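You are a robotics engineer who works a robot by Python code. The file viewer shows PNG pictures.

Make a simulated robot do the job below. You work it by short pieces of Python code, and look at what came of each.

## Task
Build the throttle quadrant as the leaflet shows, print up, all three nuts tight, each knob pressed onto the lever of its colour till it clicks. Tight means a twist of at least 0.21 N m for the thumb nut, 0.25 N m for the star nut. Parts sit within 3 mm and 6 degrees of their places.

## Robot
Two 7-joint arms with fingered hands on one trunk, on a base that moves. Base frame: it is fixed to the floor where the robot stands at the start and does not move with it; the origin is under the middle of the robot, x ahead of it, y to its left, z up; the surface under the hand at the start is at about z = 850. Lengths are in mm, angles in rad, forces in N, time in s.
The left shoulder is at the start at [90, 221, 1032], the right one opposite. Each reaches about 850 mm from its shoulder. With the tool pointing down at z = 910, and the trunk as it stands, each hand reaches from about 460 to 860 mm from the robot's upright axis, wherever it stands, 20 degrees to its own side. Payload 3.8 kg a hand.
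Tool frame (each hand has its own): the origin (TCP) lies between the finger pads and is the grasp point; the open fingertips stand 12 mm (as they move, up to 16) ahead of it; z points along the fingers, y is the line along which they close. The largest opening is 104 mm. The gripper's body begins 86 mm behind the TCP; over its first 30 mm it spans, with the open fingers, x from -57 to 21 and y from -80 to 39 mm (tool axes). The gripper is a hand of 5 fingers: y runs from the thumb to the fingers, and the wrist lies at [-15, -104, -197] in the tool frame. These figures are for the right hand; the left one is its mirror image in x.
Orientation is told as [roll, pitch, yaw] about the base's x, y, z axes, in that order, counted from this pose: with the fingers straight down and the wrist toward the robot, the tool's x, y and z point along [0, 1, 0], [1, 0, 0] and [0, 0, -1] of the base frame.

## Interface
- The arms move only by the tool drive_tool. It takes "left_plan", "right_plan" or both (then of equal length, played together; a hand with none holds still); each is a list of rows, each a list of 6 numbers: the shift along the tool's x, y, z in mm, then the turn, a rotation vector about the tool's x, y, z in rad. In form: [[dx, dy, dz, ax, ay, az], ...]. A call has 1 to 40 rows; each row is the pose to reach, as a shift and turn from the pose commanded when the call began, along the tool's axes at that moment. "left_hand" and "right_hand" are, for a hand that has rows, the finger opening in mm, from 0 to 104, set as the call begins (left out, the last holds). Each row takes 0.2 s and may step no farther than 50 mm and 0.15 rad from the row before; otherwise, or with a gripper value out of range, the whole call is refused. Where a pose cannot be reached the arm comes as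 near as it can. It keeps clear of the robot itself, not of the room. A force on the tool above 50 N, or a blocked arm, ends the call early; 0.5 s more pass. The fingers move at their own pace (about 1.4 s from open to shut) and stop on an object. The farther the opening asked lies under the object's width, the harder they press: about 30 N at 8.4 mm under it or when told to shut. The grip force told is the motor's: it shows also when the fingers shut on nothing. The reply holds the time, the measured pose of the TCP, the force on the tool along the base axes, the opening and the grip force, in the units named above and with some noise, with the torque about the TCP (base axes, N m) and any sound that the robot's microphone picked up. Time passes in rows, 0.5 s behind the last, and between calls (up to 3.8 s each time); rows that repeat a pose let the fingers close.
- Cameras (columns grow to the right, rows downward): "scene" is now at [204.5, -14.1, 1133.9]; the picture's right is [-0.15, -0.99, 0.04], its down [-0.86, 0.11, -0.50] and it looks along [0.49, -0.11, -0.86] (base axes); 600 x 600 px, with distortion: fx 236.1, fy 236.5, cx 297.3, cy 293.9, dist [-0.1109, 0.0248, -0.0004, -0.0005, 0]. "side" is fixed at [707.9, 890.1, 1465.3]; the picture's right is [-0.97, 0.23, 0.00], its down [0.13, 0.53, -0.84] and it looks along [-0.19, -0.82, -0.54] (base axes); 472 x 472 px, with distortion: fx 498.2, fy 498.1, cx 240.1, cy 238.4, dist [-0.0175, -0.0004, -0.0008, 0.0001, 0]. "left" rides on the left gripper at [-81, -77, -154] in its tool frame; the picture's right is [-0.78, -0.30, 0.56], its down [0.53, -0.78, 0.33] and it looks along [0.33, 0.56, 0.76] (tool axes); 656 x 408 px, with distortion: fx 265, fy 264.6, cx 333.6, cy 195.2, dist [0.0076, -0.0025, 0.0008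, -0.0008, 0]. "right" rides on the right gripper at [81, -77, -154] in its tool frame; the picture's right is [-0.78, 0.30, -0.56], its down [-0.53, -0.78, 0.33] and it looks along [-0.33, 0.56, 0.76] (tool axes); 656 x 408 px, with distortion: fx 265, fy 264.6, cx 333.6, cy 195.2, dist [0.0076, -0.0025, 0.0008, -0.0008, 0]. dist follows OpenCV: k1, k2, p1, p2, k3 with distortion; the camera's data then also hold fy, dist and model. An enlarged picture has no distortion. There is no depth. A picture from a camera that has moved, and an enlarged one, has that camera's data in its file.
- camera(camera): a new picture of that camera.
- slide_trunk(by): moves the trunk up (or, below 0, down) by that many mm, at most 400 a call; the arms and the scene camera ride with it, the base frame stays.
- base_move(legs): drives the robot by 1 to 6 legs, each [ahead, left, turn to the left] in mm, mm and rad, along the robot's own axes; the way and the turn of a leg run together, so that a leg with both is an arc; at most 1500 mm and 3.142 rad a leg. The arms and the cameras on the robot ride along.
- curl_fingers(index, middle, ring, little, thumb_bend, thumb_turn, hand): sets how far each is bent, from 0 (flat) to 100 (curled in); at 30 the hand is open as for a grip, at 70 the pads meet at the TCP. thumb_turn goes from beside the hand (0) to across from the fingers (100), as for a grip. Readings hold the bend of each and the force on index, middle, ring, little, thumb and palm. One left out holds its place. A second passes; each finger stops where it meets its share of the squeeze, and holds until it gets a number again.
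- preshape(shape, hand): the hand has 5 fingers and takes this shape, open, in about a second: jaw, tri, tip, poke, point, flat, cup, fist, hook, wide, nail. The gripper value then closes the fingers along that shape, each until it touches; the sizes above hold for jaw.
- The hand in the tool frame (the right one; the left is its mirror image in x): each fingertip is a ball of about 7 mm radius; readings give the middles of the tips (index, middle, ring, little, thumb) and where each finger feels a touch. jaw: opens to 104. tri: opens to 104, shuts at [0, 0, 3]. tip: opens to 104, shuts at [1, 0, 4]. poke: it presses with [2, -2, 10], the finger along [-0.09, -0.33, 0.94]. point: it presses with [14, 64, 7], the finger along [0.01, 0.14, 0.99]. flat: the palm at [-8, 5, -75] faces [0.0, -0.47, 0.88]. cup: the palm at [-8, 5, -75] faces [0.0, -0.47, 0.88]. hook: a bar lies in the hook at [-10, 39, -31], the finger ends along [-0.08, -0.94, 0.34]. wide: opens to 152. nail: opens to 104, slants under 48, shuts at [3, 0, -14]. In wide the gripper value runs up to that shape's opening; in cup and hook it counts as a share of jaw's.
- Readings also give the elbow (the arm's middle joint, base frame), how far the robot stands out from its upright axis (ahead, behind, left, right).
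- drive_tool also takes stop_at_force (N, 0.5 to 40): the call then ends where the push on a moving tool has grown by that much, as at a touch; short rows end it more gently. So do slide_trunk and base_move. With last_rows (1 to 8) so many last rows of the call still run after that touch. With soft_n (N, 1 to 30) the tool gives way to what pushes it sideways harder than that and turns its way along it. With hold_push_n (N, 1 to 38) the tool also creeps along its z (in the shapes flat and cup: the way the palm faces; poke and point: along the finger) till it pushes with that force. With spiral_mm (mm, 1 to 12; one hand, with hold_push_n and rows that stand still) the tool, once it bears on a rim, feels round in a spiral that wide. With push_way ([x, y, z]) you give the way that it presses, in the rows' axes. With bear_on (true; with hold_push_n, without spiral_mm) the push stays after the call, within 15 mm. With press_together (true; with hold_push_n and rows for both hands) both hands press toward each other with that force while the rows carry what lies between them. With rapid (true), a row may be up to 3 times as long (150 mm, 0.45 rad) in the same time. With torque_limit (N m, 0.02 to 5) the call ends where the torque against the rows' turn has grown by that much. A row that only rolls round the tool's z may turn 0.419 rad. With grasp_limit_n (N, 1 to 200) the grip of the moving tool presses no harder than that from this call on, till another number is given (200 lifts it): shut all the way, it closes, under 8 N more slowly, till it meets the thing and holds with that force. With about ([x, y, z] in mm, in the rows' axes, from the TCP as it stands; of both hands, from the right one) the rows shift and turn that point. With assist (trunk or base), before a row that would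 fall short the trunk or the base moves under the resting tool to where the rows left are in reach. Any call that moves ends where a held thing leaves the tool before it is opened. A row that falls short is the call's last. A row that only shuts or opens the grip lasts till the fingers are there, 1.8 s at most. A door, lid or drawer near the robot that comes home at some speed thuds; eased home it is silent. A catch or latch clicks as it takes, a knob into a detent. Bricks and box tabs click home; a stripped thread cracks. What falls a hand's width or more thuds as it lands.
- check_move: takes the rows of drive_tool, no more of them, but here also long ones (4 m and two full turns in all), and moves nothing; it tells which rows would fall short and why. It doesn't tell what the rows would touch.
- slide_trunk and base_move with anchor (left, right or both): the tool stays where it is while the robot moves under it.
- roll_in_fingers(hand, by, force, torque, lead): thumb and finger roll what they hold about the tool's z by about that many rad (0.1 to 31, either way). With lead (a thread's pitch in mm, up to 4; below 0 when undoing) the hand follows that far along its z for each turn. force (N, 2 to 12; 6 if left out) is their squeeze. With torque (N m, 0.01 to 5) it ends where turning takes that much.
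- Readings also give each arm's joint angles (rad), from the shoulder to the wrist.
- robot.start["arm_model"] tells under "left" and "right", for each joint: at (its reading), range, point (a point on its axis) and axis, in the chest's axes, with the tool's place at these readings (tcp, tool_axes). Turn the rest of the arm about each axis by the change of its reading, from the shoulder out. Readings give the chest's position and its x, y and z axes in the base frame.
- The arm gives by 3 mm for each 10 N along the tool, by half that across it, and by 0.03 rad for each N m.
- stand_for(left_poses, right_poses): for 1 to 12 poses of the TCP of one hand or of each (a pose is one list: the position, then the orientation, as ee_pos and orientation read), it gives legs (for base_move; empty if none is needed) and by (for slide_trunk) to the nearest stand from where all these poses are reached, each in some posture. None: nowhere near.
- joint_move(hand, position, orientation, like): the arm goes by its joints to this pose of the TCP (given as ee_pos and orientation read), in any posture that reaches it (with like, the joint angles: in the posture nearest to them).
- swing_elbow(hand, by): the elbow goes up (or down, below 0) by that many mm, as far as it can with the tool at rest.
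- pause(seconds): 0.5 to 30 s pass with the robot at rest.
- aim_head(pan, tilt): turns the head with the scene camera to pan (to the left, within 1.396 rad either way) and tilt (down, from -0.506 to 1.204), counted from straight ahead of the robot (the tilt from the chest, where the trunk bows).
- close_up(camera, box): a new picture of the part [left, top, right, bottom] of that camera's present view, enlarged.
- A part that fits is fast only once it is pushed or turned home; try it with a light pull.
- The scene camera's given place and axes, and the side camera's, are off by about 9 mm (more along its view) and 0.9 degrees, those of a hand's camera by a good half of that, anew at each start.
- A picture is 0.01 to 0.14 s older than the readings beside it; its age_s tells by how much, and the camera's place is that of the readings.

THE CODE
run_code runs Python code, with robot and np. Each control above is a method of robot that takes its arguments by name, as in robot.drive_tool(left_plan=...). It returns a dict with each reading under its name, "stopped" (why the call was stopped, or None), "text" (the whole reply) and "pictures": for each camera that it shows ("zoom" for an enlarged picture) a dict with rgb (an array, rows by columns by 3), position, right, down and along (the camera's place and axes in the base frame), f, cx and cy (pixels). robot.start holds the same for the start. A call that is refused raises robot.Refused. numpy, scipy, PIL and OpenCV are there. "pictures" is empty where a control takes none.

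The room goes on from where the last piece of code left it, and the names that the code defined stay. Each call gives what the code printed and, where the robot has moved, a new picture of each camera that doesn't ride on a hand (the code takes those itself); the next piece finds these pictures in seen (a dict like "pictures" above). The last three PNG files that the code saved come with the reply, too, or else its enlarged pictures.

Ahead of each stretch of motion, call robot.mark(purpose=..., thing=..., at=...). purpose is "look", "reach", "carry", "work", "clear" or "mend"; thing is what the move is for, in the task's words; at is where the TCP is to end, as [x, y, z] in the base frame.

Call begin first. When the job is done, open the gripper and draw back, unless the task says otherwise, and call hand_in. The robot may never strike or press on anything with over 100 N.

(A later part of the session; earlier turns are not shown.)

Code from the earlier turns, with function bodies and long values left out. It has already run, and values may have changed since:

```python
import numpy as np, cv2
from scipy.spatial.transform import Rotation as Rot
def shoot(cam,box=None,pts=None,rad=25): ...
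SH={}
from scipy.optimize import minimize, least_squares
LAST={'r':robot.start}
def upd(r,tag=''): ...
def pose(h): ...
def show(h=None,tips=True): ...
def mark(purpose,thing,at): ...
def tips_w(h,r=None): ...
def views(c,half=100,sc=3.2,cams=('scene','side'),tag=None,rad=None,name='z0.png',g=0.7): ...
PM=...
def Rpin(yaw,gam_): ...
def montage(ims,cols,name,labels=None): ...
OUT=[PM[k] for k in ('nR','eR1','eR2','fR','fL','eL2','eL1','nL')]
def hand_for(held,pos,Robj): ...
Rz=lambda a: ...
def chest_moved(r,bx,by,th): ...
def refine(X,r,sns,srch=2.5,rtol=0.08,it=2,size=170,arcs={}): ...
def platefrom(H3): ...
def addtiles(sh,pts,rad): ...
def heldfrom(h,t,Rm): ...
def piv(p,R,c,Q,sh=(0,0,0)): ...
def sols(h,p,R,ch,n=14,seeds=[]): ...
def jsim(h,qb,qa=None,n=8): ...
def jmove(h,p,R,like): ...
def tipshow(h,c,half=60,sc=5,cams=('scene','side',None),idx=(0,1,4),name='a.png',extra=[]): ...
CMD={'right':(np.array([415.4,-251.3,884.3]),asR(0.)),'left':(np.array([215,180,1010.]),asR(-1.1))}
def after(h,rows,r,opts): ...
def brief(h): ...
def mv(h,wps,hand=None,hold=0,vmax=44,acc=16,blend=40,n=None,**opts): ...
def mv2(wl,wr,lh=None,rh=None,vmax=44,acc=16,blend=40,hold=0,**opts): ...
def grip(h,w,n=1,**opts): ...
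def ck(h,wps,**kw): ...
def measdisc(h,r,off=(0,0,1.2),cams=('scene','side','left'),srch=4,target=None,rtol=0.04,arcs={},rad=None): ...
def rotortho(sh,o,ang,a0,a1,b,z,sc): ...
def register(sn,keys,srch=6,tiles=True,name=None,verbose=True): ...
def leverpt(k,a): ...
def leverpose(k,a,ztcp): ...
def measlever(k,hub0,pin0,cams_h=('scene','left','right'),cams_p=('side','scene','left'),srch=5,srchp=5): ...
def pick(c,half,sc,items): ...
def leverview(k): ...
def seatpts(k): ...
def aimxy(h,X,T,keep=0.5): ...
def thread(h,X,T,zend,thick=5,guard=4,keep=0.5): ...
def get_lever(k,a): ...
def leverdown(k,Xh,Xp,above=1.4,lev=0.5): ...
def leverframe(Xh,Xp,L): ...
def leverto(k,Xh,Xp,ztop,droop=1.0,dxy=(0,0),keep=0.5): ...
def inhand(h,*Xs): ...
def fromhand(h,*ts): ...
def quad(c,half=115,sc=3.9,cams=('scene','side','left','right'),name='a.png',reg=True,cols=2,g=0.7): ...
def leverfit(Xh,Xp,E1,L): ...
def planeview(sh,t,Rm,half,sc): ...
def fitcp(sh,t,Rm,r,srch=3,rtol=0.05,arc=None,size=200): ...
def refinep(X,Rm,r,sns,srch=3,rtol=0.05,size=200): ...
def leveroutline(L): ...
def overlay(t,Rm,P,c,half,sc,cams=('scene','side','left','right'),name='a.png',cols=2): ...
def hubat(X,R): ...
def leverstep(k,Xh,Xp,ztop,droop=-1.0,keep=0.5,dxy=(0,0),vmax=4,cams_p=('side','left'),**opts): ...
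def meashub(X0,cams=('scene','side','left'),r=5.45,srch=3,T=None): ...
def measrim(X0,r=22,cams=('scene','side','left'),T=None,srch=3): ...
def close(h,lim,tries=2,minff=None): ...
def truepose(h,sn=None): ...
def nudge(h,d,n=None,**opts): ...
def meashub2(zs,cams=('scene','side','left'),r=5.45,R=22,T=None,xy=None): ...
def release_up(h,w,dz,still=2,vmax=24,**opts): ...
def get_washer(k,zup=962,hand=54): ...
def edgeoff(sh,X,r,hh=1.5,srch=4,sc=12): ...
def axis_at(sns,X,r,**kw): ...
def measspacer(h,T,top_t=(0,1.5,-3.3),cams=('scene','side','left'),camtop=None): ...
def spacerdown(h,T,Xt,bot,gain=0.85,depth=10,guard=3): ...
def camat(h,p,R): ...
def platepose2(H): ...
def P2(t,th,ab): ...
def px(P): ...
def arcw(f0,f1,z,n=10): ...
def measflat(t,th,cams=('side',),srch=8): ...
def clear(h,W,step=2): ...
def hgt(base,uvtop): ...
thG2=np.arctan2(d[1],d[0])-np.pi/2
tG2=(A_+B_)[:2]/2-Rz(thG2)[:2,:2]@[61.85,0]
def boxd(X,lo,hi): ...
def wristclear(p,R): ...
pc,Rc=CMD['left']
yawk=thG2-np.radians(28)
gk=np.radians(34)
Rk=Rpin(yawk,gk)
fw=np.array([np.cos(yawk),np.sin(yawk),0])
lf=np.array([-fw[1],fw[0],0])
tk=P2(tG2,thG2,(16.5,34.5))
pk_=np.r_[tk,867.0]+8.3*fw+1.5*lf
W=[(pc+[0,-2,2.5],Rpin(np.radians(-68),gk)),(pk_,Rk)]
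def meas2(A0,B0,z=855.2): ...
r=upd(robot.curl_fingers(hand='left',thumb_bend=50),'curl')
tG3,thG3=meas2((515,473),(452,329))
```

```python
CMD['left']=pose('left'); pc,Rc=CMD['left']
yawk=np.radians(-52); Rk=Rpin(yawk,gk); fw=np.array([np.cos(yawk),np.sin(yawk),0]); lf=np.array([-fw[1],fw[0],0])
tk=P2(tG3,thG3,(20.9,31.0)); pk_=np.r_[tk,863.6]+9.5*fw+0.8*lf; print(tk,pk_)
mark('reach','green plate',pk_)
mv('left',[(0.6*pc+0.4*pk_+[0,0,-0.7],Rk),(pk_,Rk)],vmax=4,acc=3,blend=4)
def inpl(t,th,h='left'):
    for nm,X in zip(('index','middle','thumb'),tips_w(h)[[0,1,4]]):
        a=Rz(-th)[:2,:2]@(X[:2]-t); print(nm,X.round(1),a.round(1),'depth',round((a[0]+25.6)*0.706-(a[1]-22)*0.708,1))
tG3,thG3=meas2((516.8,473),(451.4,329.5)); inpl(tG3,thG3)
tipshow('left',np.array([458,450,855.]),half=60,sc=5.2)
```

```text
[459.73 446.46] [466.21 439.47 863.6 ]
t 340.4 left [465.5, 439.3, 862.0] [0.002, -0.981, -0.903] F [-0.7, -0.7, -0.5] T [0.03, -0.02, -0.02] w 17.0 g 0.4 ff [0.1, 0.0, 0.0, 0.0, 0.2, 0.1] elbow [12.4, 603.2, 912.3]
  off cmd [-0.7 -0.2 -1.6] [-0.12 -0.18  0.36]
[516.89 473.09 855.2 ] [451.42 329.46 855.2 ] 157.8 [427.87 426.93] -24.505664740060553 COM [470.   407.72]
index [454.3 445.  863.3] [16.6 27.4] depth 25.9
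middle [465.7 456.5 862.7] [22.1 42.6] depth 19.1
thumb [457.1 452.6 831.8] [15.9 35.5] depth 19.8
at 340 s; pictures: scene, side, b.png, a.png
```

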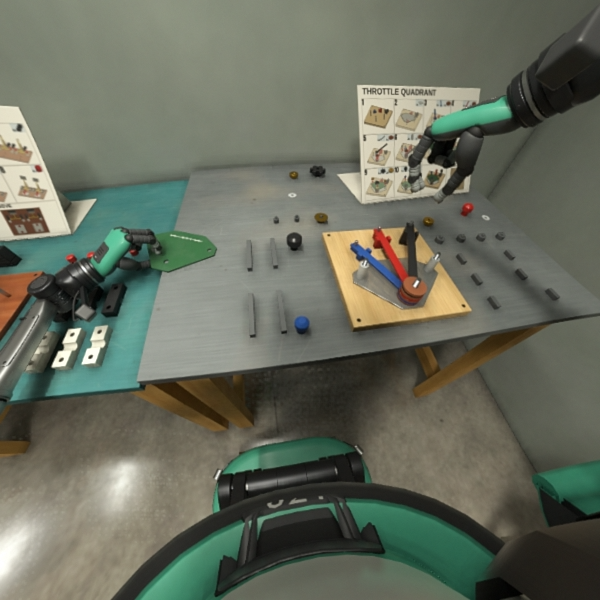

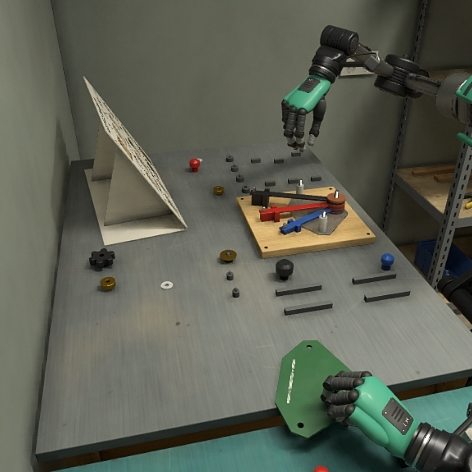

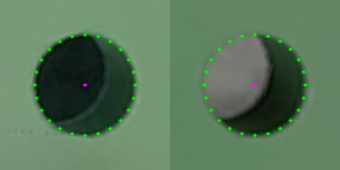

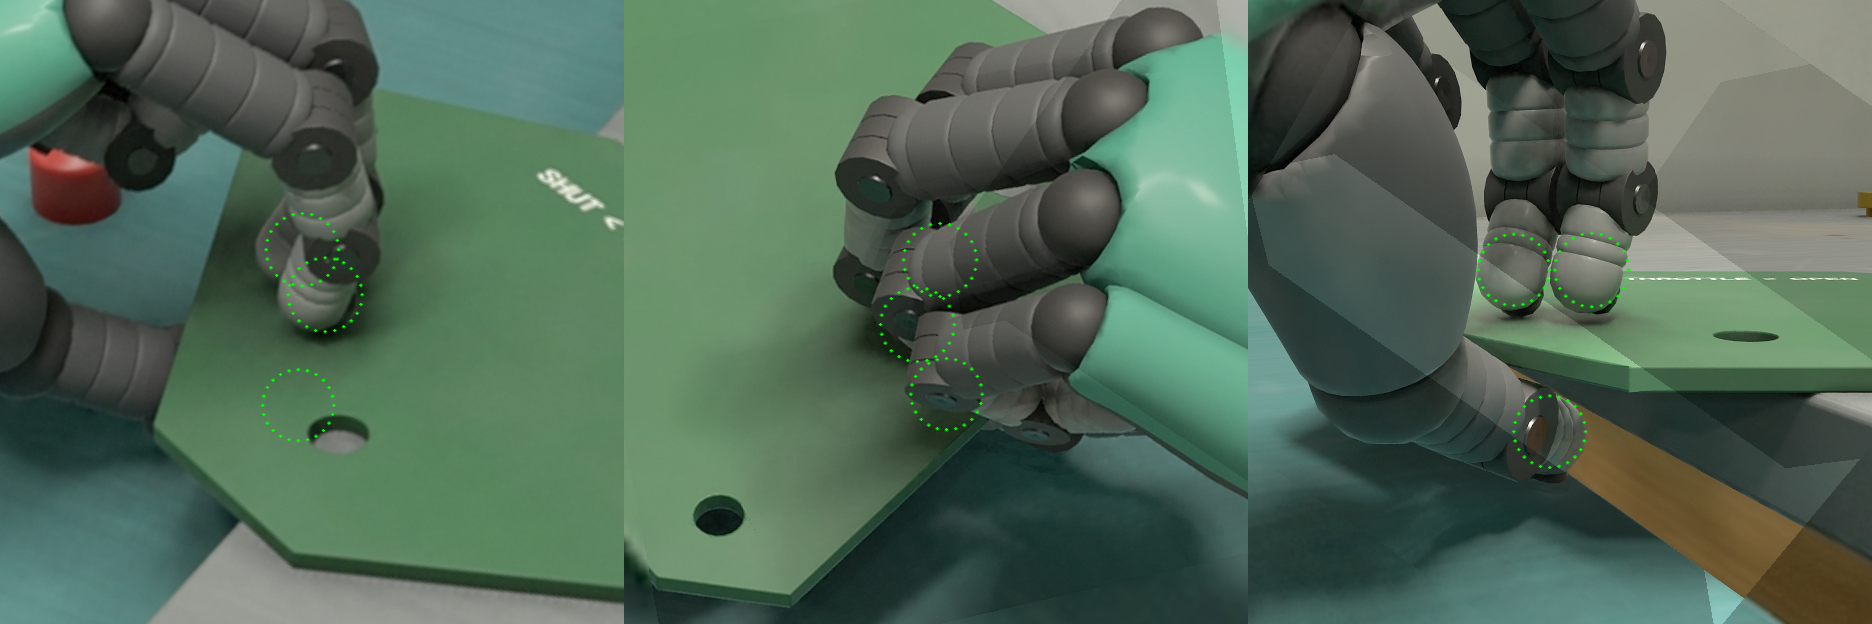

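```python
print(LAST['r']['t'],LAST['r']['left_ee_pos'])
r=upd(robot.curl_fingers(hand='left',thumb_bend=90),'curl'); show('left'); print(r['left_bend']); print(tips_w('left'))
CMD['left']=pose('left'); pc,Rc=CMD['left']
if r['left_finger forces'][4]>5:
    mark('carry','green plate',[262,-33,925])
    mv('left',[(pc+[0,0,20],Rc)],vmax=5,acc=3)
    r=LAST['r']; print(r['left_bend'],r['left_fingertips'],r.get('left_touch'))
views(np.array([468,425,870.]),half=110,sc=2.8,cams=('scene','side','left'),name='a.png');
```

```text
340.4 [465.5, 439.3, 862.0]
t 341.5 stopped: None base [-147.6, 200.2, -0.0] chest [-125.2, 198.5, 1124.1]
  left [464.8, 440.5, 866.4] [0.007, -0.997, -0.907] F [-0.2, 1.8, 3.5] T [-0.29, -0.32, 0.03] w 7.6 g 20.2 fingers
   ff [11.1, 11.6, 0.1, 0.0, 18.2, 0.0] tips [[-8.0, -2.3, -9.0], [9.8, -5.3, -10.1], [24.6, -10.5, -61.6], [36.3, -8.8, -67.2], [-2.4, -22.3, 1.5]] 
   q [0.492, 0.703, -0.218, 1.321, 2.402, -0.906, -1.646] elbow [10.6, 604.2, 911.8]
  > left_mean force: [-0.11, 0.59, 2.27]
  > left_touch: [[-10.8, -7.8, -2.3], [13.9, -10.4, -5.0], -, -, [-1.8, -24.5, -22.9]]
  > right_mean force: [-0.16, 0.11, 0.19]
[76.0, 77.0, 100.0, 100.0, 58.0, 100.0]
[[453.05 442.43 869.32]
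 [465.43 455.49 867.47]
 [448.36 500.74 891.11]
 [455.18 510.96 895.62]
 [456.24 447.56 846.85]]
t 343.2 left [467.9, 438.0, 881.8] [0.0, -0.985, -0.902] F [0.6, 0.4, 0.4] T [-0.07, -0.09, -0.01] w 4.1 g 10.9 ff [4.2, 7.0, 0.0, 0.0, 10.7, 0.0] elbow [14.3, 612.3, 920.7]
  (cmd reset; off [ 3.1 -2.5 -4.6] )
[76.0, 77.0, 100.0, 100.0, 59.0, 100.0] [[-7.1, -2.4, -8.9], [10.5, -5.9, -9.2], [24.6, -10.5, -61.6], [36.3, -8.8, -67.2], [-2.1, -18.5, 1.7]] [[-10.0, -8.0, -0.6], [11.6, -12.0, -4.4], None, None, [-1.5, -21.3, -22.6]]
at 343 s; pictures: scene, side, a.png
```

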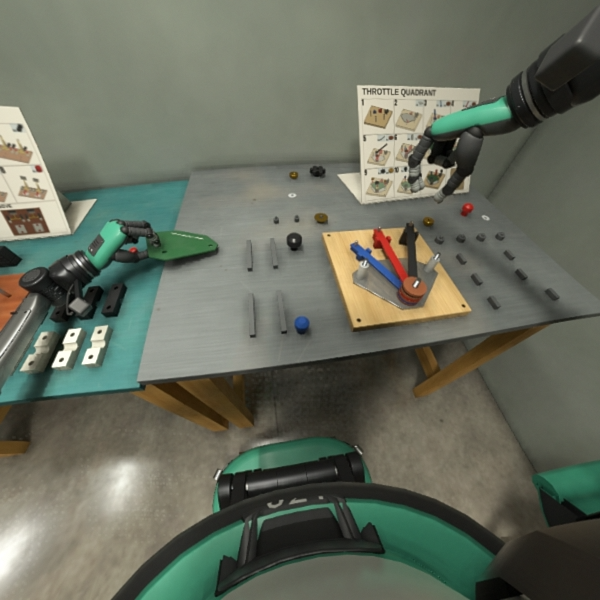

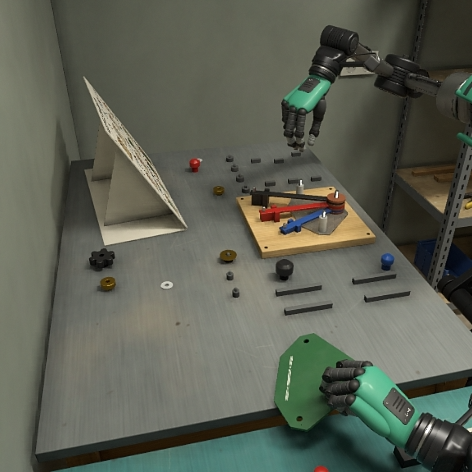

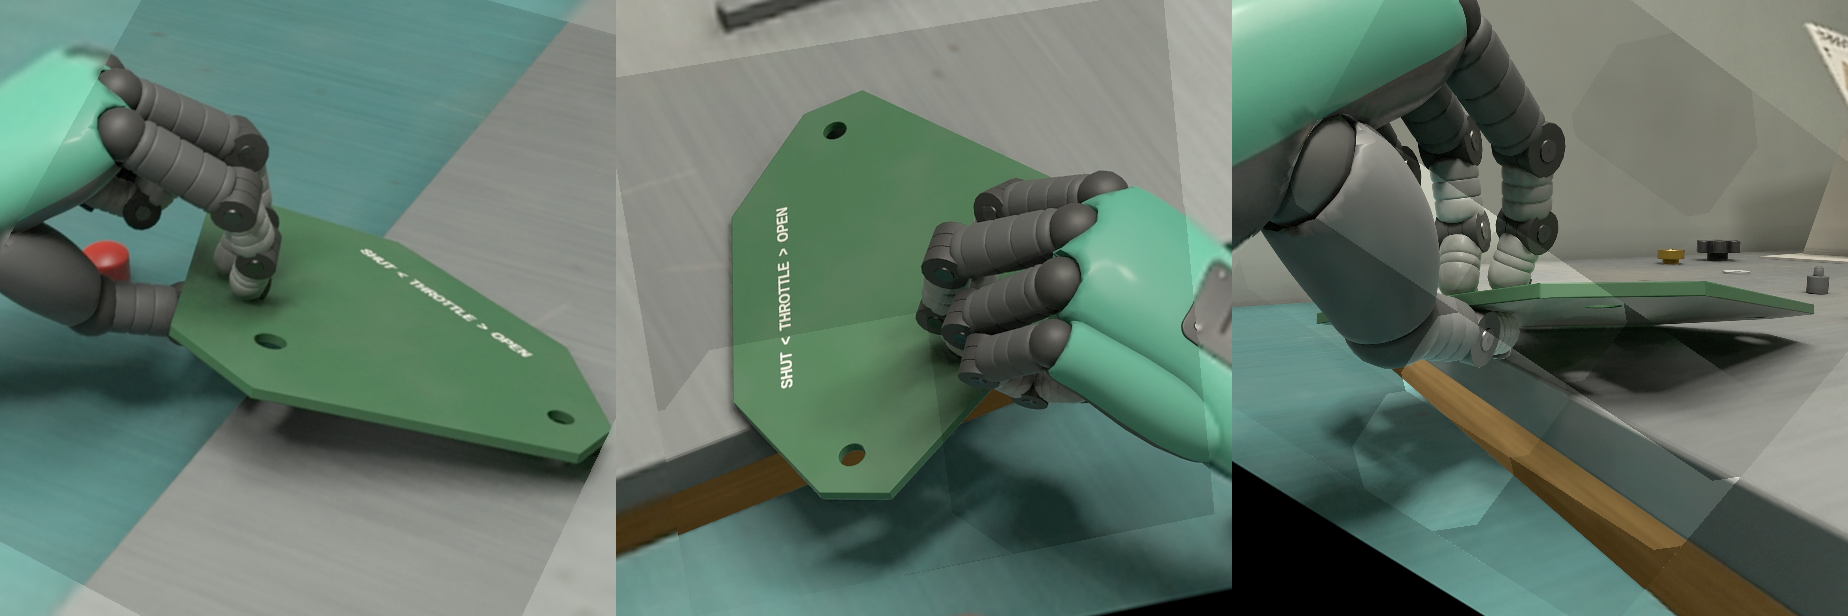

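```python
pc,Rc=CMD['left']
mv('left',[(pc+[0,0,26],Rpin(yawk,np.radians(26)))],vmax=8,acc=4)
r=LAST['r']; print(r['left_bend'],r['left_fingertips'],r.get('left_touch'))
views(np.array([468,420,890.]),half=110,sc=2.8,cams=('scene','side','left'),name='a.png');
```

```text
t 345.2 left [467.4, 439.8, 908.7] [0.003, -1.109, -0.918] F [0.7, -0.2, -0.9] T [0.01, 0.04, 0.0] w 3.3 g 8.0 ff [3.0, 4.7, 0.0, 0.0, 9.1, 0.0] elbow [17.5, 598.7, 908.6]
  off cmd [-0.5  1.8  0.9] [ 0.41  0.22 -0.44]
[76.0, 77.0, 100.0, 100.0, 59.0, 100.0] [[-6.2, -2.9, -6.6], [10.1, -5.6, -8.3], [24.6, -10.5, -61.6], [36.3, -8.8, -67.2], [-2.1, -18.5, 1.7]] [[-7.1, -7.9, -6.4], [10.3, -11.1, -6.1], None, None, [-0.8, -12.6, 1.9]]
at 345 s; pictures: scene, side, a.png
```

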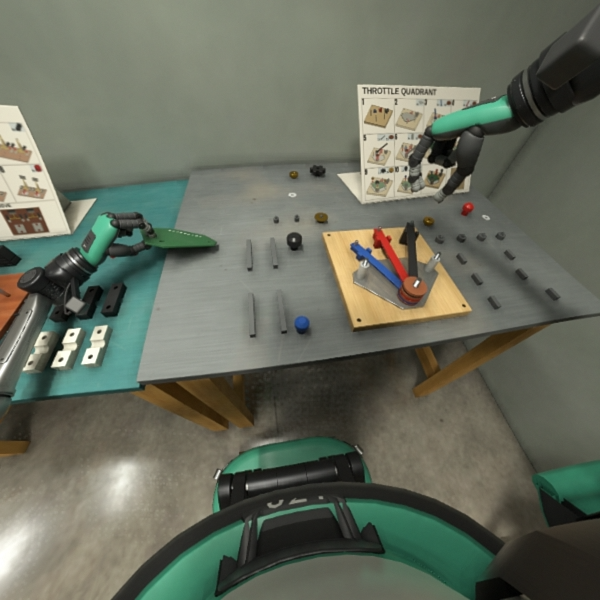

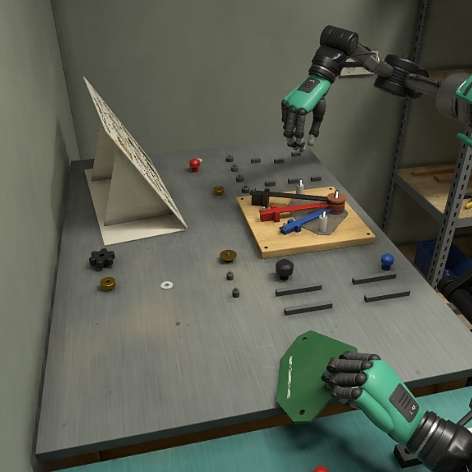

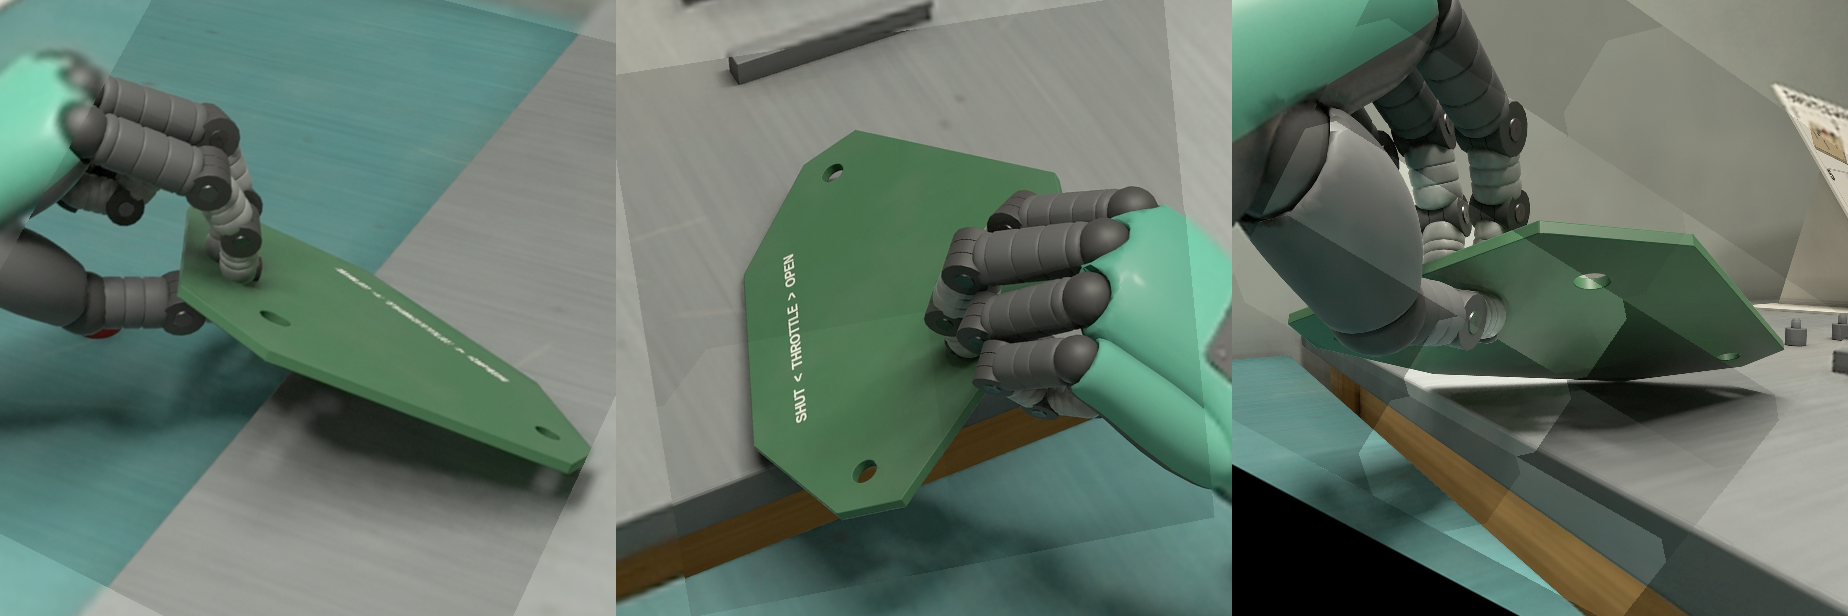

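```python
def report(G):
    t_,R_=platefrom(G); H=heldfrom('left',t_,R_); print(H, 'alpha',np.degrees(np.arctan2(H['R'][2,1],H['R'][2,0])).round(1))
    r=LAST['r']
    for nm,k in (('index',0),('middle',1),('thumb',4)):
        a=H['R'].T@(np.array(r['left_fingertips'][k])-H['t']); print(nm,'tip',a.round(1),'depth',((a[0]+25.6)*0.706-(a[1]-22)*0.708).round(1))
    print('corners z',[(t_+R_@np.r_[a,-4])[2].round(1) for a in OUT]); return t_,R_,H
c=np.array([468,420,890.]); G={}
for k,its in [('HP',[('tmpscene',(275,318)),('tmpleft',(1592,277))]),('HR',[('tmpscene',(547,432)),('tmpside',(833,172))])]:
    X,e=pick(c,110,2.8,its); G[k]=X; print(k,X,e)
# HL: on the side ray, 100.2 from HP and 157.7 from HR
im,topx,toxn=SH['tmpside'].facing(c,110,2.8); o,Rr=SH['tmpside'].pose(); d=Rr@np.r_[toxn((865-616,471)),1]
ss=np.linspace(500,900,4001); Xs=o+ss[:,None]*d; e=(np.linalg.norm(Xs-G['HP'],axis=1)-100.2)**2+(np.linalg.norm(Xs-G['HR'],axis=1)-157.7)**2+0.002*(Xs[:,2]-880)**2
G['HL']=Xs[e.argmin()]; print(G['HL'],e.min())
t_,R_,H=report(G)
```

```text
HP [440.02 418.32 902.18] [0.93 0.93]
HR [460.12 325.59 871.99] [0.03 0.03]
[517.22 474.08 885.46] 16.231902090484528
plate [436.91 418.35 903.4 ] [  5.18  24.13 -19.17] res [3.34 2.04 1.9 ]
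{'t': array([-37.25,  -5.4 ,   0.92]), 'R': array([[ 0.5 ,  0.85,  0.15],
       [-0.03, -0.16,  0.99],
       [ 0.87, -0.5 , -0.06]])} alpha -29.9
index tip [ 9.  29.8  7.5] depth 18.8
middle tip [15.7 45.   7.4] depth 12.9
thumb tip [18.6 31.7 -7.7] depth 24.4
corners z [np.float64(908.4), np.float64(871.3), np.float64(862.1), np.float64(853.6), np.float64(861.0), np.float64(877.1), np.float64(887.3), np.float64(912.0)]
at 345 s; pictures: none, as the robot has not moved
```

```python
r=upd(robot.curl_fingers(hand='left',thumb_bend=90),'curl'); show('left'); print(r['left_bend'])
views(np.array([468,420,890.]),half=110,sc=2.8,cams=('scene','side','left'),name='a.png');
```

```text
t 346.1 stopped: None base [-147.7, 200.2, -0.0] chest [-125.0, 198.6, 1124.1]
  left [467.3, 439.7, 908.7] [0.002, -1.109, -0.915] F [-0.3, 1.1, -1.6] T [0.04, 0.02, -0.03] w 5.6 g 5.0 fingers
   ff [1.7, 2.8, 0.1, 0.0, 5.8, 0.0] tips [[-5.1, -4.3, -5.6], [10.4, -6.9, -7.2], [24.6, -10.5, -61.6], [36.3, -8.8, -67.2], [0.5, -19.9, 5.3]] 
   q [0.492, 0.665, -0.138, 1.354, 2.426, -0.941, -1.628] elbow [17.5, 598.7, 908.6]
  > left_mean force: [0.01, -0.08, -1.47]
  > left_touch: [[-6.3, -9.4, -5.3], [10.4, -11.7, -5.6], -, -, [0.5, -14.6, 5.1]]
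  > right_mean force: [0.07, 0.03, -0.35]
[76.0, 76.0, 100.0, 100.0, 70.0, 100.0]
at 346 s; pictures: scene, side, a.png
```

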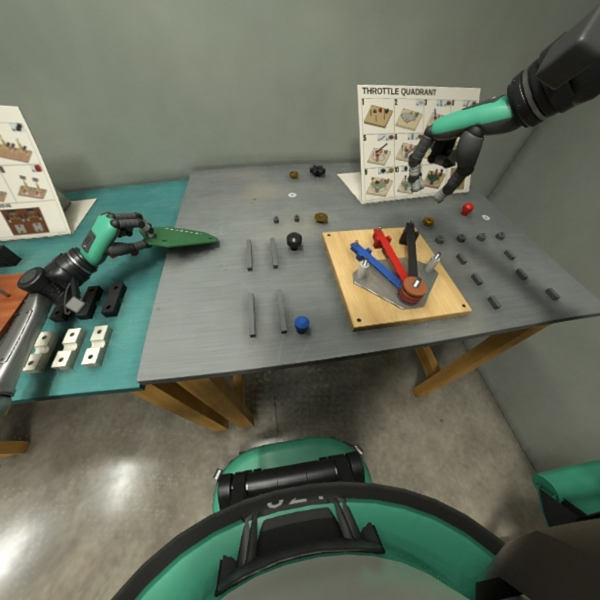

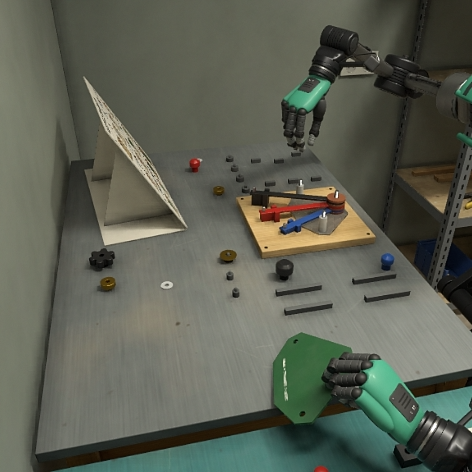

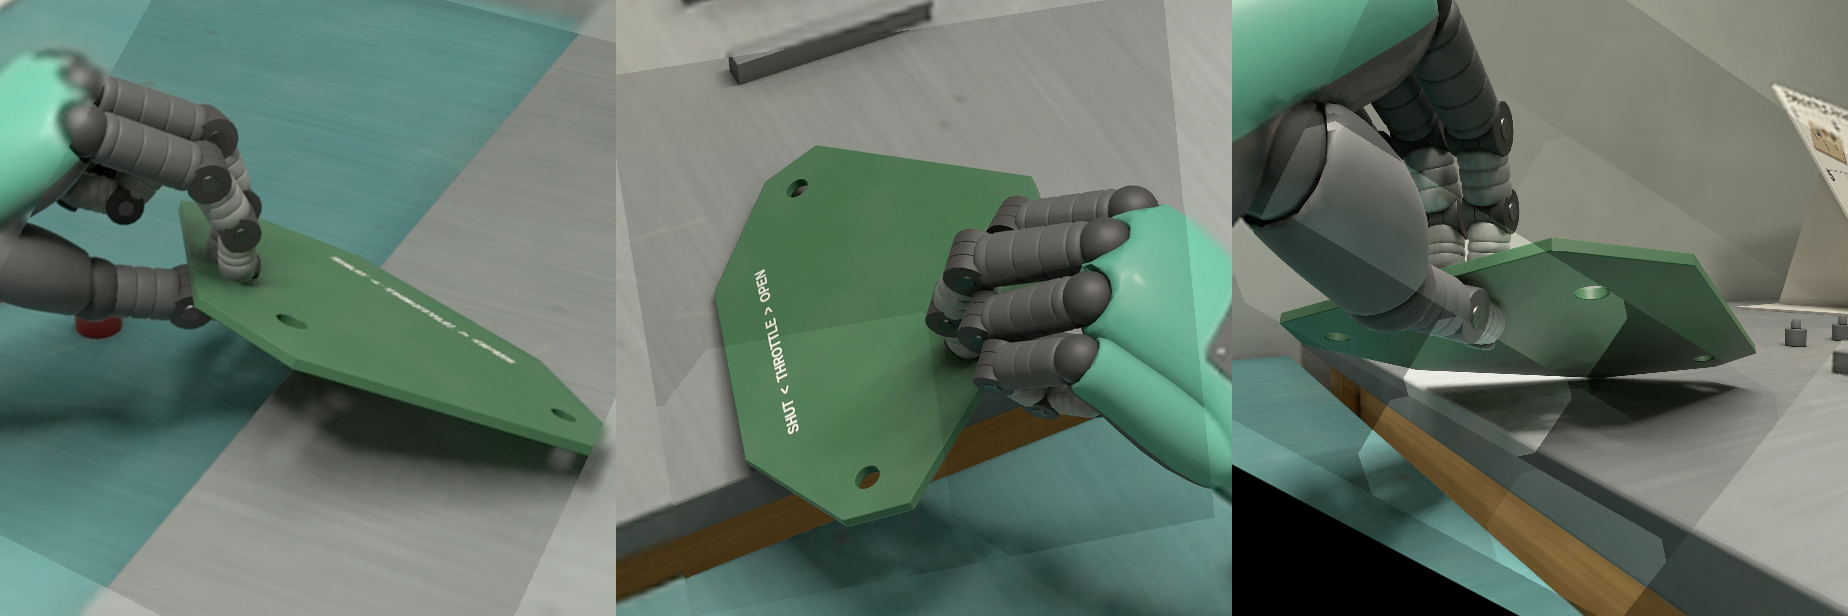

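```python
def fitplate(obs,t0,R0_,zs=None):
    # obs: list of (shot, hole key, xn, dz in plate frame)
    def rs(v):
        Rm=Rot.from_rotvec(v[3:]).as_matrix()@R0_; out=[]
        for sh,k,xn,dz in obs:
            o,Rr=sh.pose(); cc=(t0+v[:3]+Rm@np.r_[PM[k],dz]-o)@Rr; out+=list((cc[:2]/cc[2]-xn)*cc[2])
        return np.array(out)
    s=least_squares(rs,np.zeros(6)); print('res',s.fun.round(1)); return t0+s.x[:3],Rot.from_rotvec(s.x[3:]).as_matrix()@R0_
def xnof(sn,c,half,sc,uv):
    n=int(round(2*half*sc)); return np.array(SH[sn].facing(c,half,sc)[2]((uv[0]%n,uv[1]%n)))
obs=[(SH[sn],k,xnof(sn,c,110,2.8,uv),dz) for sn,k,uv,dz in [('tmpscene','HP',(292,321),0),('tmpscene','HR',(563,414),0),('tmpside','HR',(797,188),0),('tmpside','HL',(867,477),0),('tmpleft','HP',(1592,292),-4),('tmpleft','HL',(1338,337),-4),('tmpleft','HR',(1705,358),-4)]]
t_,R_=fitplate(obs,t_,R_)
t_,R_,H=report({k:t_+R_@np.r_[PM[k],0] for k in('HP','HL','HR')})
```

```text
res [-0.3  0.8 -0.4  0.5 -0.9  1.8 -0.8  2.3  0.8 -1.4  0.6 -1.7 -0.1 -1.8]
plate [442.67 414.17 900.92] [  5.87  24.5  -13.11] res [0. 0. 0.]
{'t': array([-35.11,  -4.64,   8.06]), 'R': array([[ 0.57,  0.8 ,  0.18],
       [-0.06, -0.18,  0.98],
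       [ 0.82, -0.57, -0.06]])} alpha -35.2
index tip [ 6.1 31.7  6.6] depth 15.5
middle tip [13.8 45.5  7. ] depth 11.2
thumb tip [19.1 32.8 -8.3] depth 23.9
corners z [np.float64(905.9), np.float64(867.5), np.float64(858.2), np.float64(850.1), np.float64(858.5), np.float64(875.2), np.float64(885.6), np.float64(910.0)]
at 346 s; pictures: none, as the robot has not moved
```

```python
HELD=H
CMD['left']=pose('left'); pc,Rc=CMD['left']
def Rpl(yawd,tilt=0,tdir=-35):
    a=np.radians(tdir); return Rz(np.radians(yawd))@Rot.from_rotvec(np.radians(tilt)*np.array([-np.sin(a),np.cos(a),0])).as_matrix()
p1,R1=hand_for(HELD,[436,405,945],Rpl(-11,13,-15)); p2,R2=hand_for(HELD,[400,360,1020],Rpl(-3,0))
W=[(p1,R1),(p2,R2)]
clear('left',W,1); ck('left',W,vmax=24,acc=6)
```

```text
0 tcp [466. 439. 913.] wrist [341. 624. 904.] cam [297. 525. 909.] err 0.0 mg 0.51 elbow [ 14. 585. 897.]
1 tcp [463. 437. 927.] wrist [336. 619. 906.] cam [293. 520. 911.] err 0.0 mg 0.55 elbow [ 11. 572. 886.]
2 tcp [457. 432. 950.] wrist [327. 609. 910.] cam [286. 508. 915.] err 0.0 mg 0.57 elbow [  4. 554. 872.]
3 tcp [442. 417. 983.] wrist [308. 585. 922.] cam [272. 483. 927.] err 0.0 mg 0.60 elbow [-11. 531. 856.]
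4 tcp [ 427.  403. 1010.] wrist [290. 562. 934.] cam [259. 458. 940.] err 0.0 mg 0.63 elbow [-23. 510. 845.]
5 tcp [ 418.  394. 1026.] wrist [280. 548. 941.] cam [252. 443. 948.] err 0.0 mg 0.65 elbow [-30. 497. 840.]
6 tcp [ 415.  391. 1031.] wrist [277. 543. 944.] cam [249. 438. 950.] err 0.0 mg 0.63 elbow [-31. 491. 838.]
6 tcp [ 415.  391. 1031.] wrist [277. 543. 944.] cam [249. 438. 950.] err 0.0 mg 0.63 elbow [-31. 491. 838.]
[ 0.27  0.22  0.21  1.85  2.2  -0.84 -1.73]
11 rows: every row is in reach
at 346 s; pictures: scene, side
```

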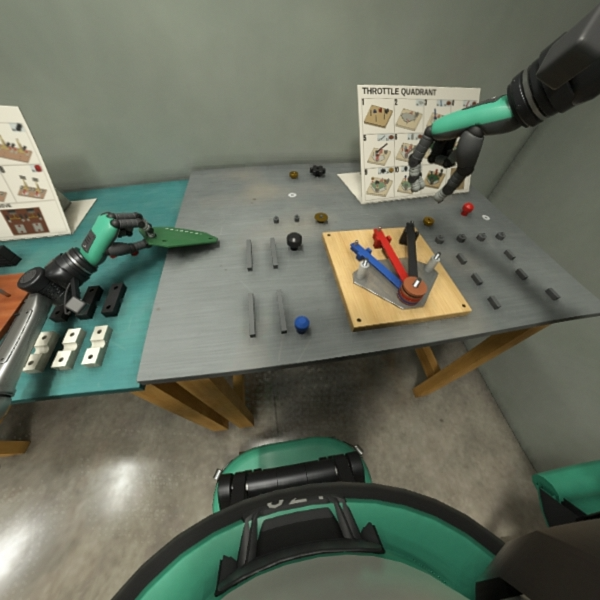

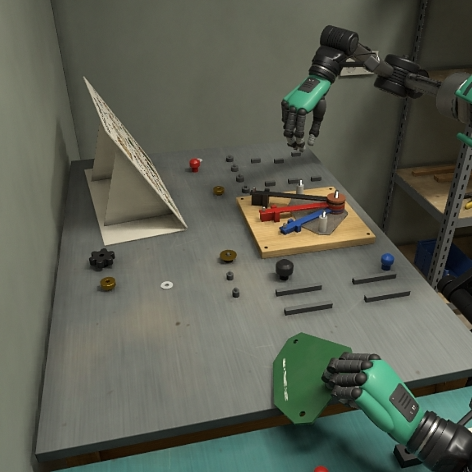

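```python
mv('left',[(p1,R1,0.5),(p2,R2)],vmax=24,acc=5)
r=LAST['r']; print(r['left_bend'],r['left_fingertips'],r.get('left_touch'),r['left_joint angles'])
c=np.array([440,355,1015.]); views(c,half=125,sc=2.5,cams=('scene','side','left'),name='a.png');
```

```text
t 349.4 left [413.7, 389.5, 1030.9] [1.277, -1.377, -1.948] F [-0.7, -0.9, -2.8] T [0.06, 0.02, -0.01] w 6.6 g 5.8 ff [1.6, 3.6, 0.0, 0.0, 7.0, 0.1] elbow [-41.2, 524.7, 846.6]
  off cmd [-1.3 -1.5 -0.5] [-0.04 -0.23  0.  ]
[76.0, 76.0, 100.0, 100.0, 70.0, 100.0] [[-5.1, -4.3, -5.6], [10.2, -5.8, -7.2], [24.6, -10.5, -61.6], [36.3, -8.8, -67.2], [0.1, -21.3, 5.4]] [[-6.1, -8.6, -7.4], [7.8, -11.7, -6.9], None, None, [-0.8, -15.2, 5.6]] [0.236, 0.353, 0.129, 1.857, 2.393, -0.749, -1.852]
at 349 s; pictures: scene, side, a.png
```

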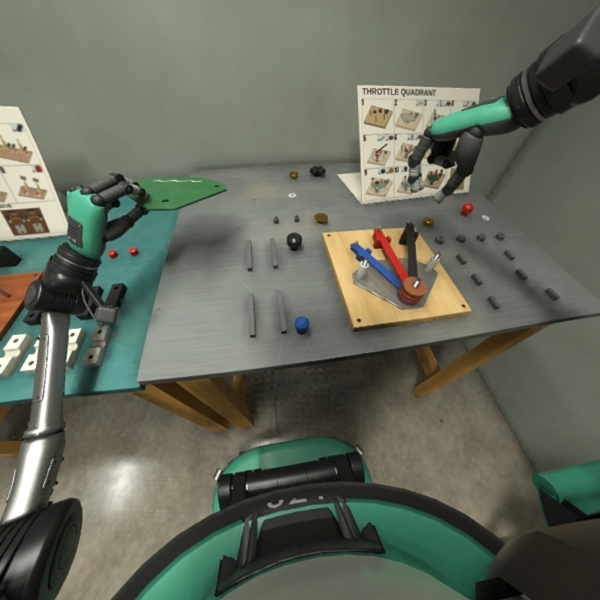

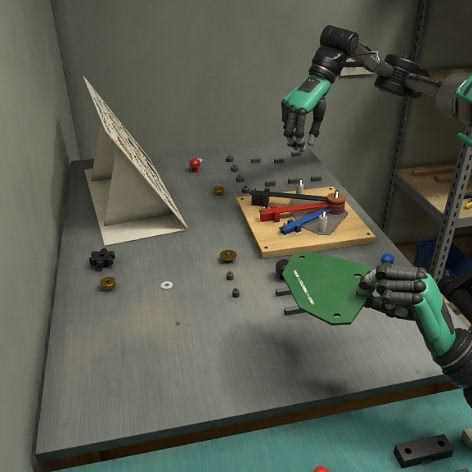

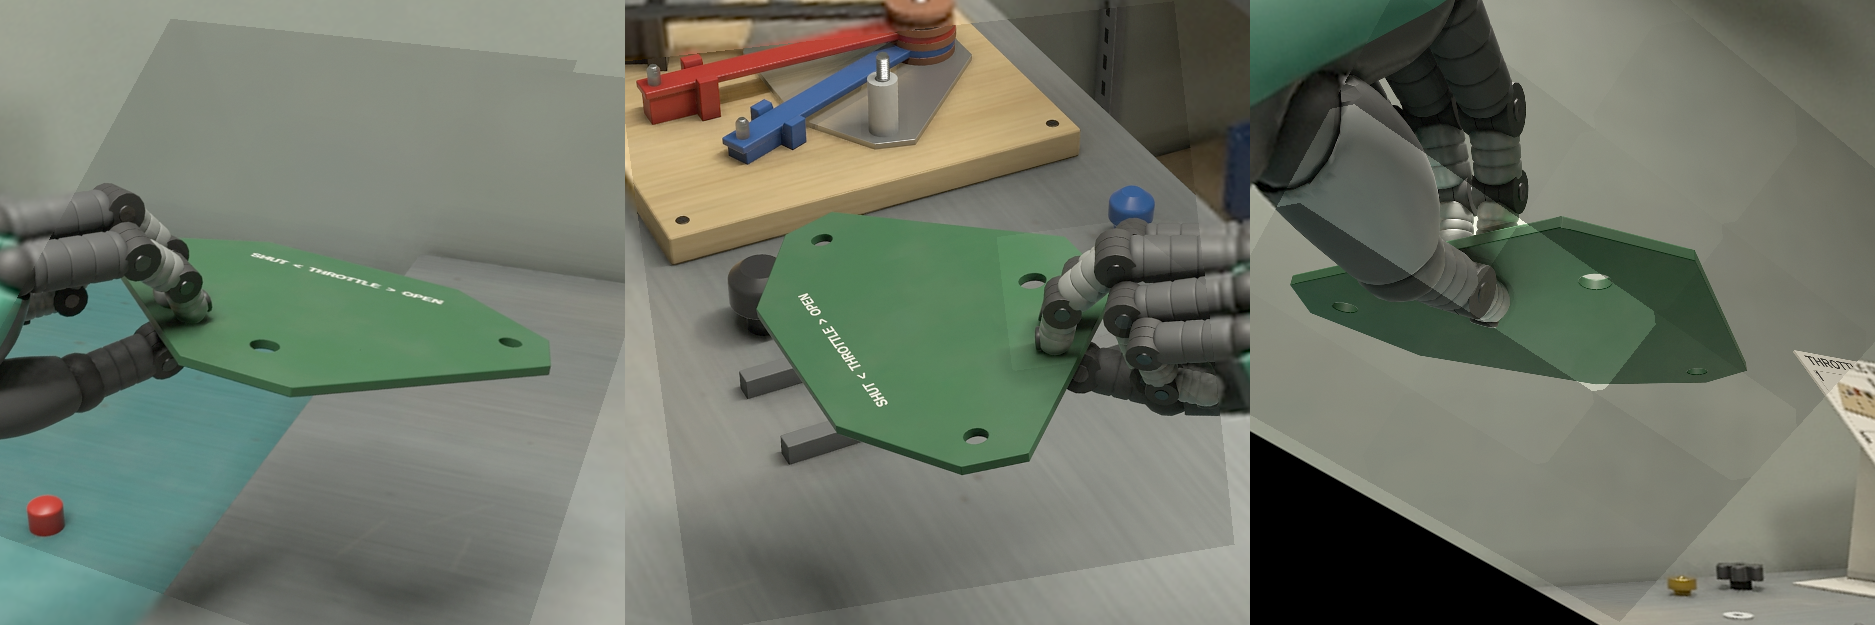

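```python
obs=[(SH[sn],k,xnof(sn,c,125,2.5,uv),dz) for sn,k,uv,dz in [('tmpscene','HP',(264,346),0),('tmpscene','HR',(510,343),0),('tmpside','HR',(821,239),0),('tmpside','HL',(976,436),0),('tmpside','HP',(1032,281),0),('tmpleft','HP',(1596,281),-4),('tmpleft','HL',(1345,307),-4),('tmpleft','HR',(1697,371),-4)]]
t_,R_=fitplate(obs,np.array([400,360,1020.]),np.eye(3))
t_,R_,H=report({k:t_+R_@np.r_[PM[k],0] for k in('HP','HL','HR')})
for ztop in (926,922):
  for tilt in (0,3,5,6):
    p,R=hand_for(H,[244.4,-65.8,ztop],Rpl(-0.34,tilt,-45)); print(ztop,tilt,p.round(1),wristclear(p,R))
```

```text
res [ 0.7  0.4 -0.   0.1 -0.4  1.3 -0.6  1.4 -0.6  1.  -0.3 -1.6 -0.4 -1.1 -0.2 -1.4]
plate [ 399.36  358.62 1018.22] [ 4.79  5.14 -1.91] res [0. 0. 0.]
{'t': array([-34.83,  -5.9 ,   8.49]), 'R': array([[ 0.57,  0.8 ,  0.17],
       [-0.15, -0.1 ,  0.98],
       [ 0.81, -0.59,  0.07]])} alpha -36.0
index tip [ 5.3 32.   5.7] depth 14.8
middle tip [13.  45.4  6.7] depth 10.7
thumb tip [19.8 31.4 -9.4] depth 25.4
corners z [np.float64(1014.7), np.float64(1001.7), np.float64(1000.0), np.float64(1001.2), np.float64(1008.7), np.float64(1015.3), np.float64(1017.9), np.float64(1018.4)]
926 0 [256.7 -33.5 937.2] (np.float64(-23.6), np.float64(30.8), array([123., 105., 824.]))
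926 3 [257.1 -33.9 937.9] (np.float64(-15.8), np.float64(34.0), array([119., 109., 835.]))
926 5 [257.4 -34.2 938.4] (np.float64(-10.2), np.float64(35.9), array([117., 111., 842.]))
926 6 [257.6 -34.4 938.6] (np.float64(-7.5), np.float64(36.8), array([116., 112., 846.]))
922 0 [256.7 -33.5 933.2] (np.float64(-26.2), np.float64(30.8), array([123., 105., 820.]))
922 3 [257.1 -33.9 933.9] (np.float64(-18.5), np.float64(34.0), array([119., 109., 831.]))
922 5 [257.4 -34.2 934.4] (np.float64(-13.2), np.float64(35.9), array([117., 111., 838.]))
922 6 [257.6 -34.4 934.6] (np.float64(-10.4), np.float64(36.8), array([116., 112., 842.]))
at 349 s; pictures: none, as the robot has not moved
```

```python
mark('carry','green plate',[257,-34,937])
r=upd(robot.curl_fingers(hand='left',index=77.5,middle=78),'curl'); show('left'); print(r['left_bend'])
views(c,half=125,sc=2.5,cams=('scene','side','left'),name='a.png');
```

```text
t 350.2 stopped: None base [-147.7, 200.2, -0.0] chest [-125.2, 199.3, 1124.1]
  left [413.8, 389.4, 1030.9] [1.281, -1.38, -1.949] F [0.0, -0.4, -1.3] T [0.06, 0.05, -0.01] w 6.9 g 7.0 fingers
   ff [3.3, 3.0, 0.1, 0.1, 8.1, 0.1] tips [[-5.0, -10.0, -8.2], [9.8, -6.3, -10.3], [24.6, -10.5, -61.6], [36.3, -8.8, -67.2], [1.6, -25.5, 5.9]] 
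   q [0.237, 0.353, 0.129, 1.855, 2.393, -0.75, -1.854] elbow [-41.2, 524.7, 846.6]
  > left_mean force: [-0.17, -0.39, -2.11]
  > left_touch: [[-3.9, -14.4, -8.8], [12.9, -11.9, -5.8], -, -, [0.9, -18.6, 6.4]]
  > right_mean force: [-0.41, 0.2, -0.07]
[78.0, 77.0, 100.0, 100.0, 70.0, 100.0]
at 350 s; pictures: scene, side, a.png
```

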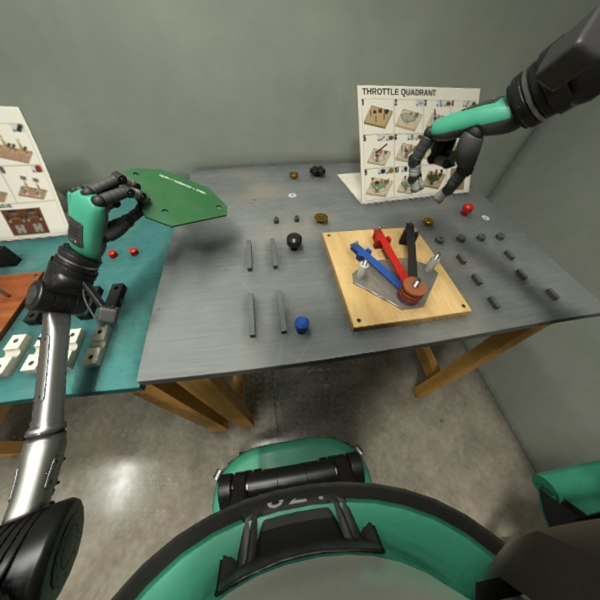

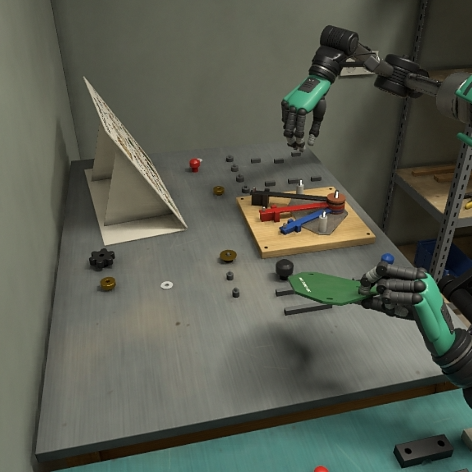

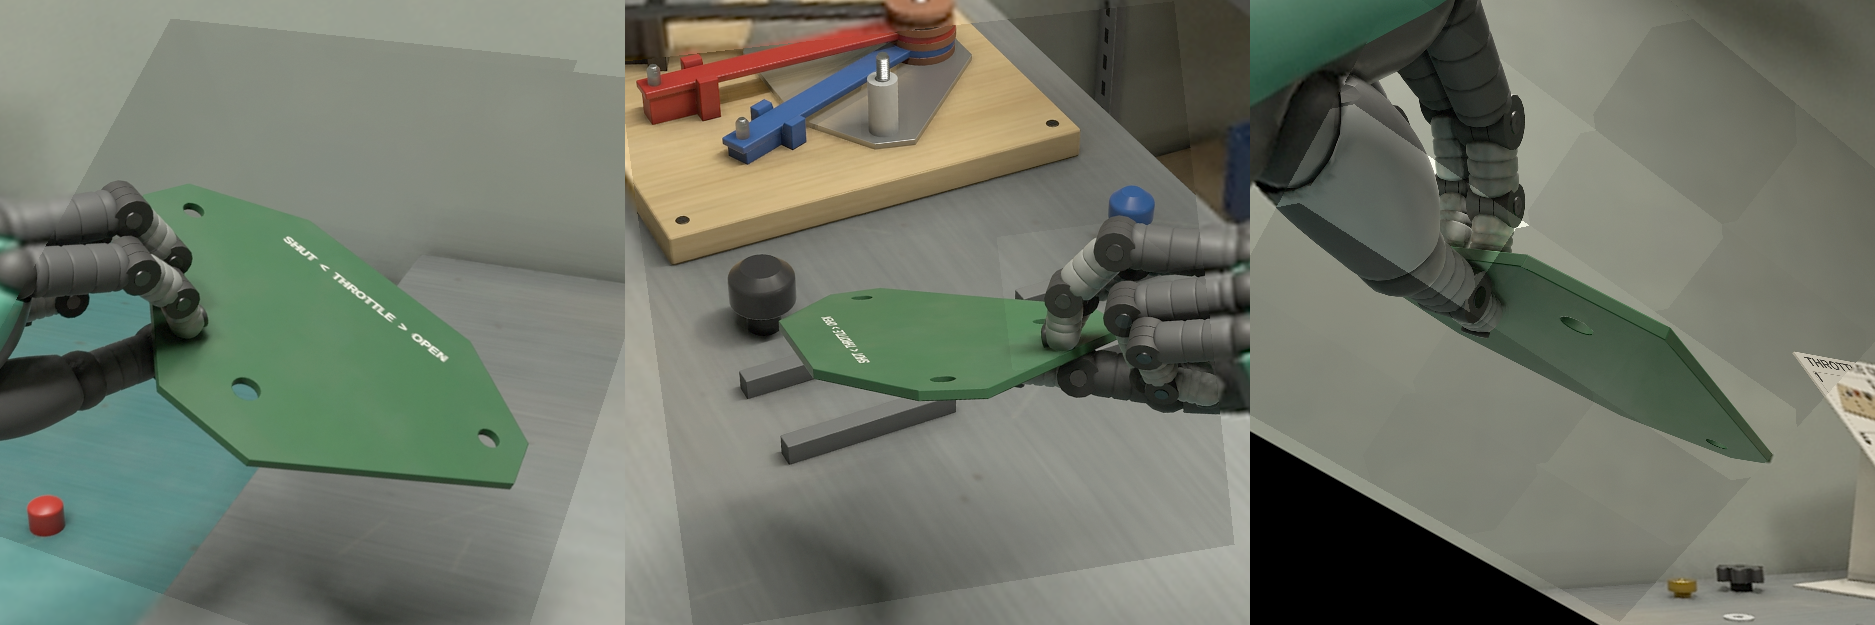

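```python
obs=[(SH[sn],k,xnof(sn,c,125,2.5,uv),dz) for sn,k,uv,dz in [('tmpscene','HP',(246,387),0),('tmpscene','HR',(488,437),0),('tmpscene','HL',(193,209),0),('tmpside','HR',(862,298),0),('tmpside','HL',(943,379),0),('tmpleft','HP',(1576,326),-4),('tmpleft','HR',(1716,443),-4)]]
t_,R_=fitplate(obs,np.array([400,360,1010.]),np.eye(3))
t_,R_,H=report({k:t_+R_@np.r_[PM[k],0] for k in('HP','HL','HR')})
for ztop in (926,922):
  for tilt in (0,3,5,6):
    p,R=hand_for(H,[244.4,-65.8,ztop],Rpl(-0.34,tilt,-45)); print(ztop,tilt,p.round(1),wristclear(p,R))
```

```text
res [ 0.   1.4 -0.3  0.3  0.1 -0.2 -0.9  1.2 -0.7  0.1 -0.2 -1.  -0.4 -1.4]
plate [ 396.29  366.04 1000.04] [ 25.66  -4.89 -14.2 ] res [0. 0. 0.]
{'t': array([-34.3 , -24.95,   2.25]), 'R': array([[ 0.42,  0.87, -0.26],
       [ 0.06,  0.26,  0.97],
       [ 0.91, -0.42,  0.06]])} alpha -24.9
index tip [ 3.7 33.7  6.4] depth 12.4
middle tip [ 8.3 48.4  6. ] depth 5.2
thumb tip [18.3 29.6 -9.5] depth 25.6
corners z [np.float64(984.8), np.float64(958.7), np.float64(963.2), np.float64(985.9), np.float64(1024.7), np.float64(1042.3), np.float64(1042.7), np.float64(1003.8)]
926 0 [258.5 -28.7 941.2] (np.float64(-2.9), np.float64(53.6), array([ 80.,  42., 826.]))
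926 3 [259.  -29.3 942. ] (np.float64(4.0), np.float64(57.6), array([ 77.,  45., 836.]))
926 5 [259.4 -29.7 942.6] (np.float64(8.8), np.float64(60.3), array([ 75.,  47., 843.]))
926 6 [259.6 -29.9 942.8] (np.float64(11.2), np.float64(61.7), array([ 74.,  48., 846.]))
922 0 [258.5 -28.7 937.2] (np.float64(-6.0), np.float64(52.3), array([ 80.,  42., 822.]))
922 3 [259.  -29.3 938. ] (np.float64(0.9), np.float64(56.0), array([ 77.,  45., 832.]))
922 5 [259.4 -29.7 938.6] (np.float64(5.5), np.float64(58.6), array([ 75.,  47., 839.]))
922 6 [259.6 -29.9 938.8] (np.float64(7.9), np.float64(59.9), array([ 74.,  48., 842.]))
at 350 s; pictures: none, as the robot has not moved
```

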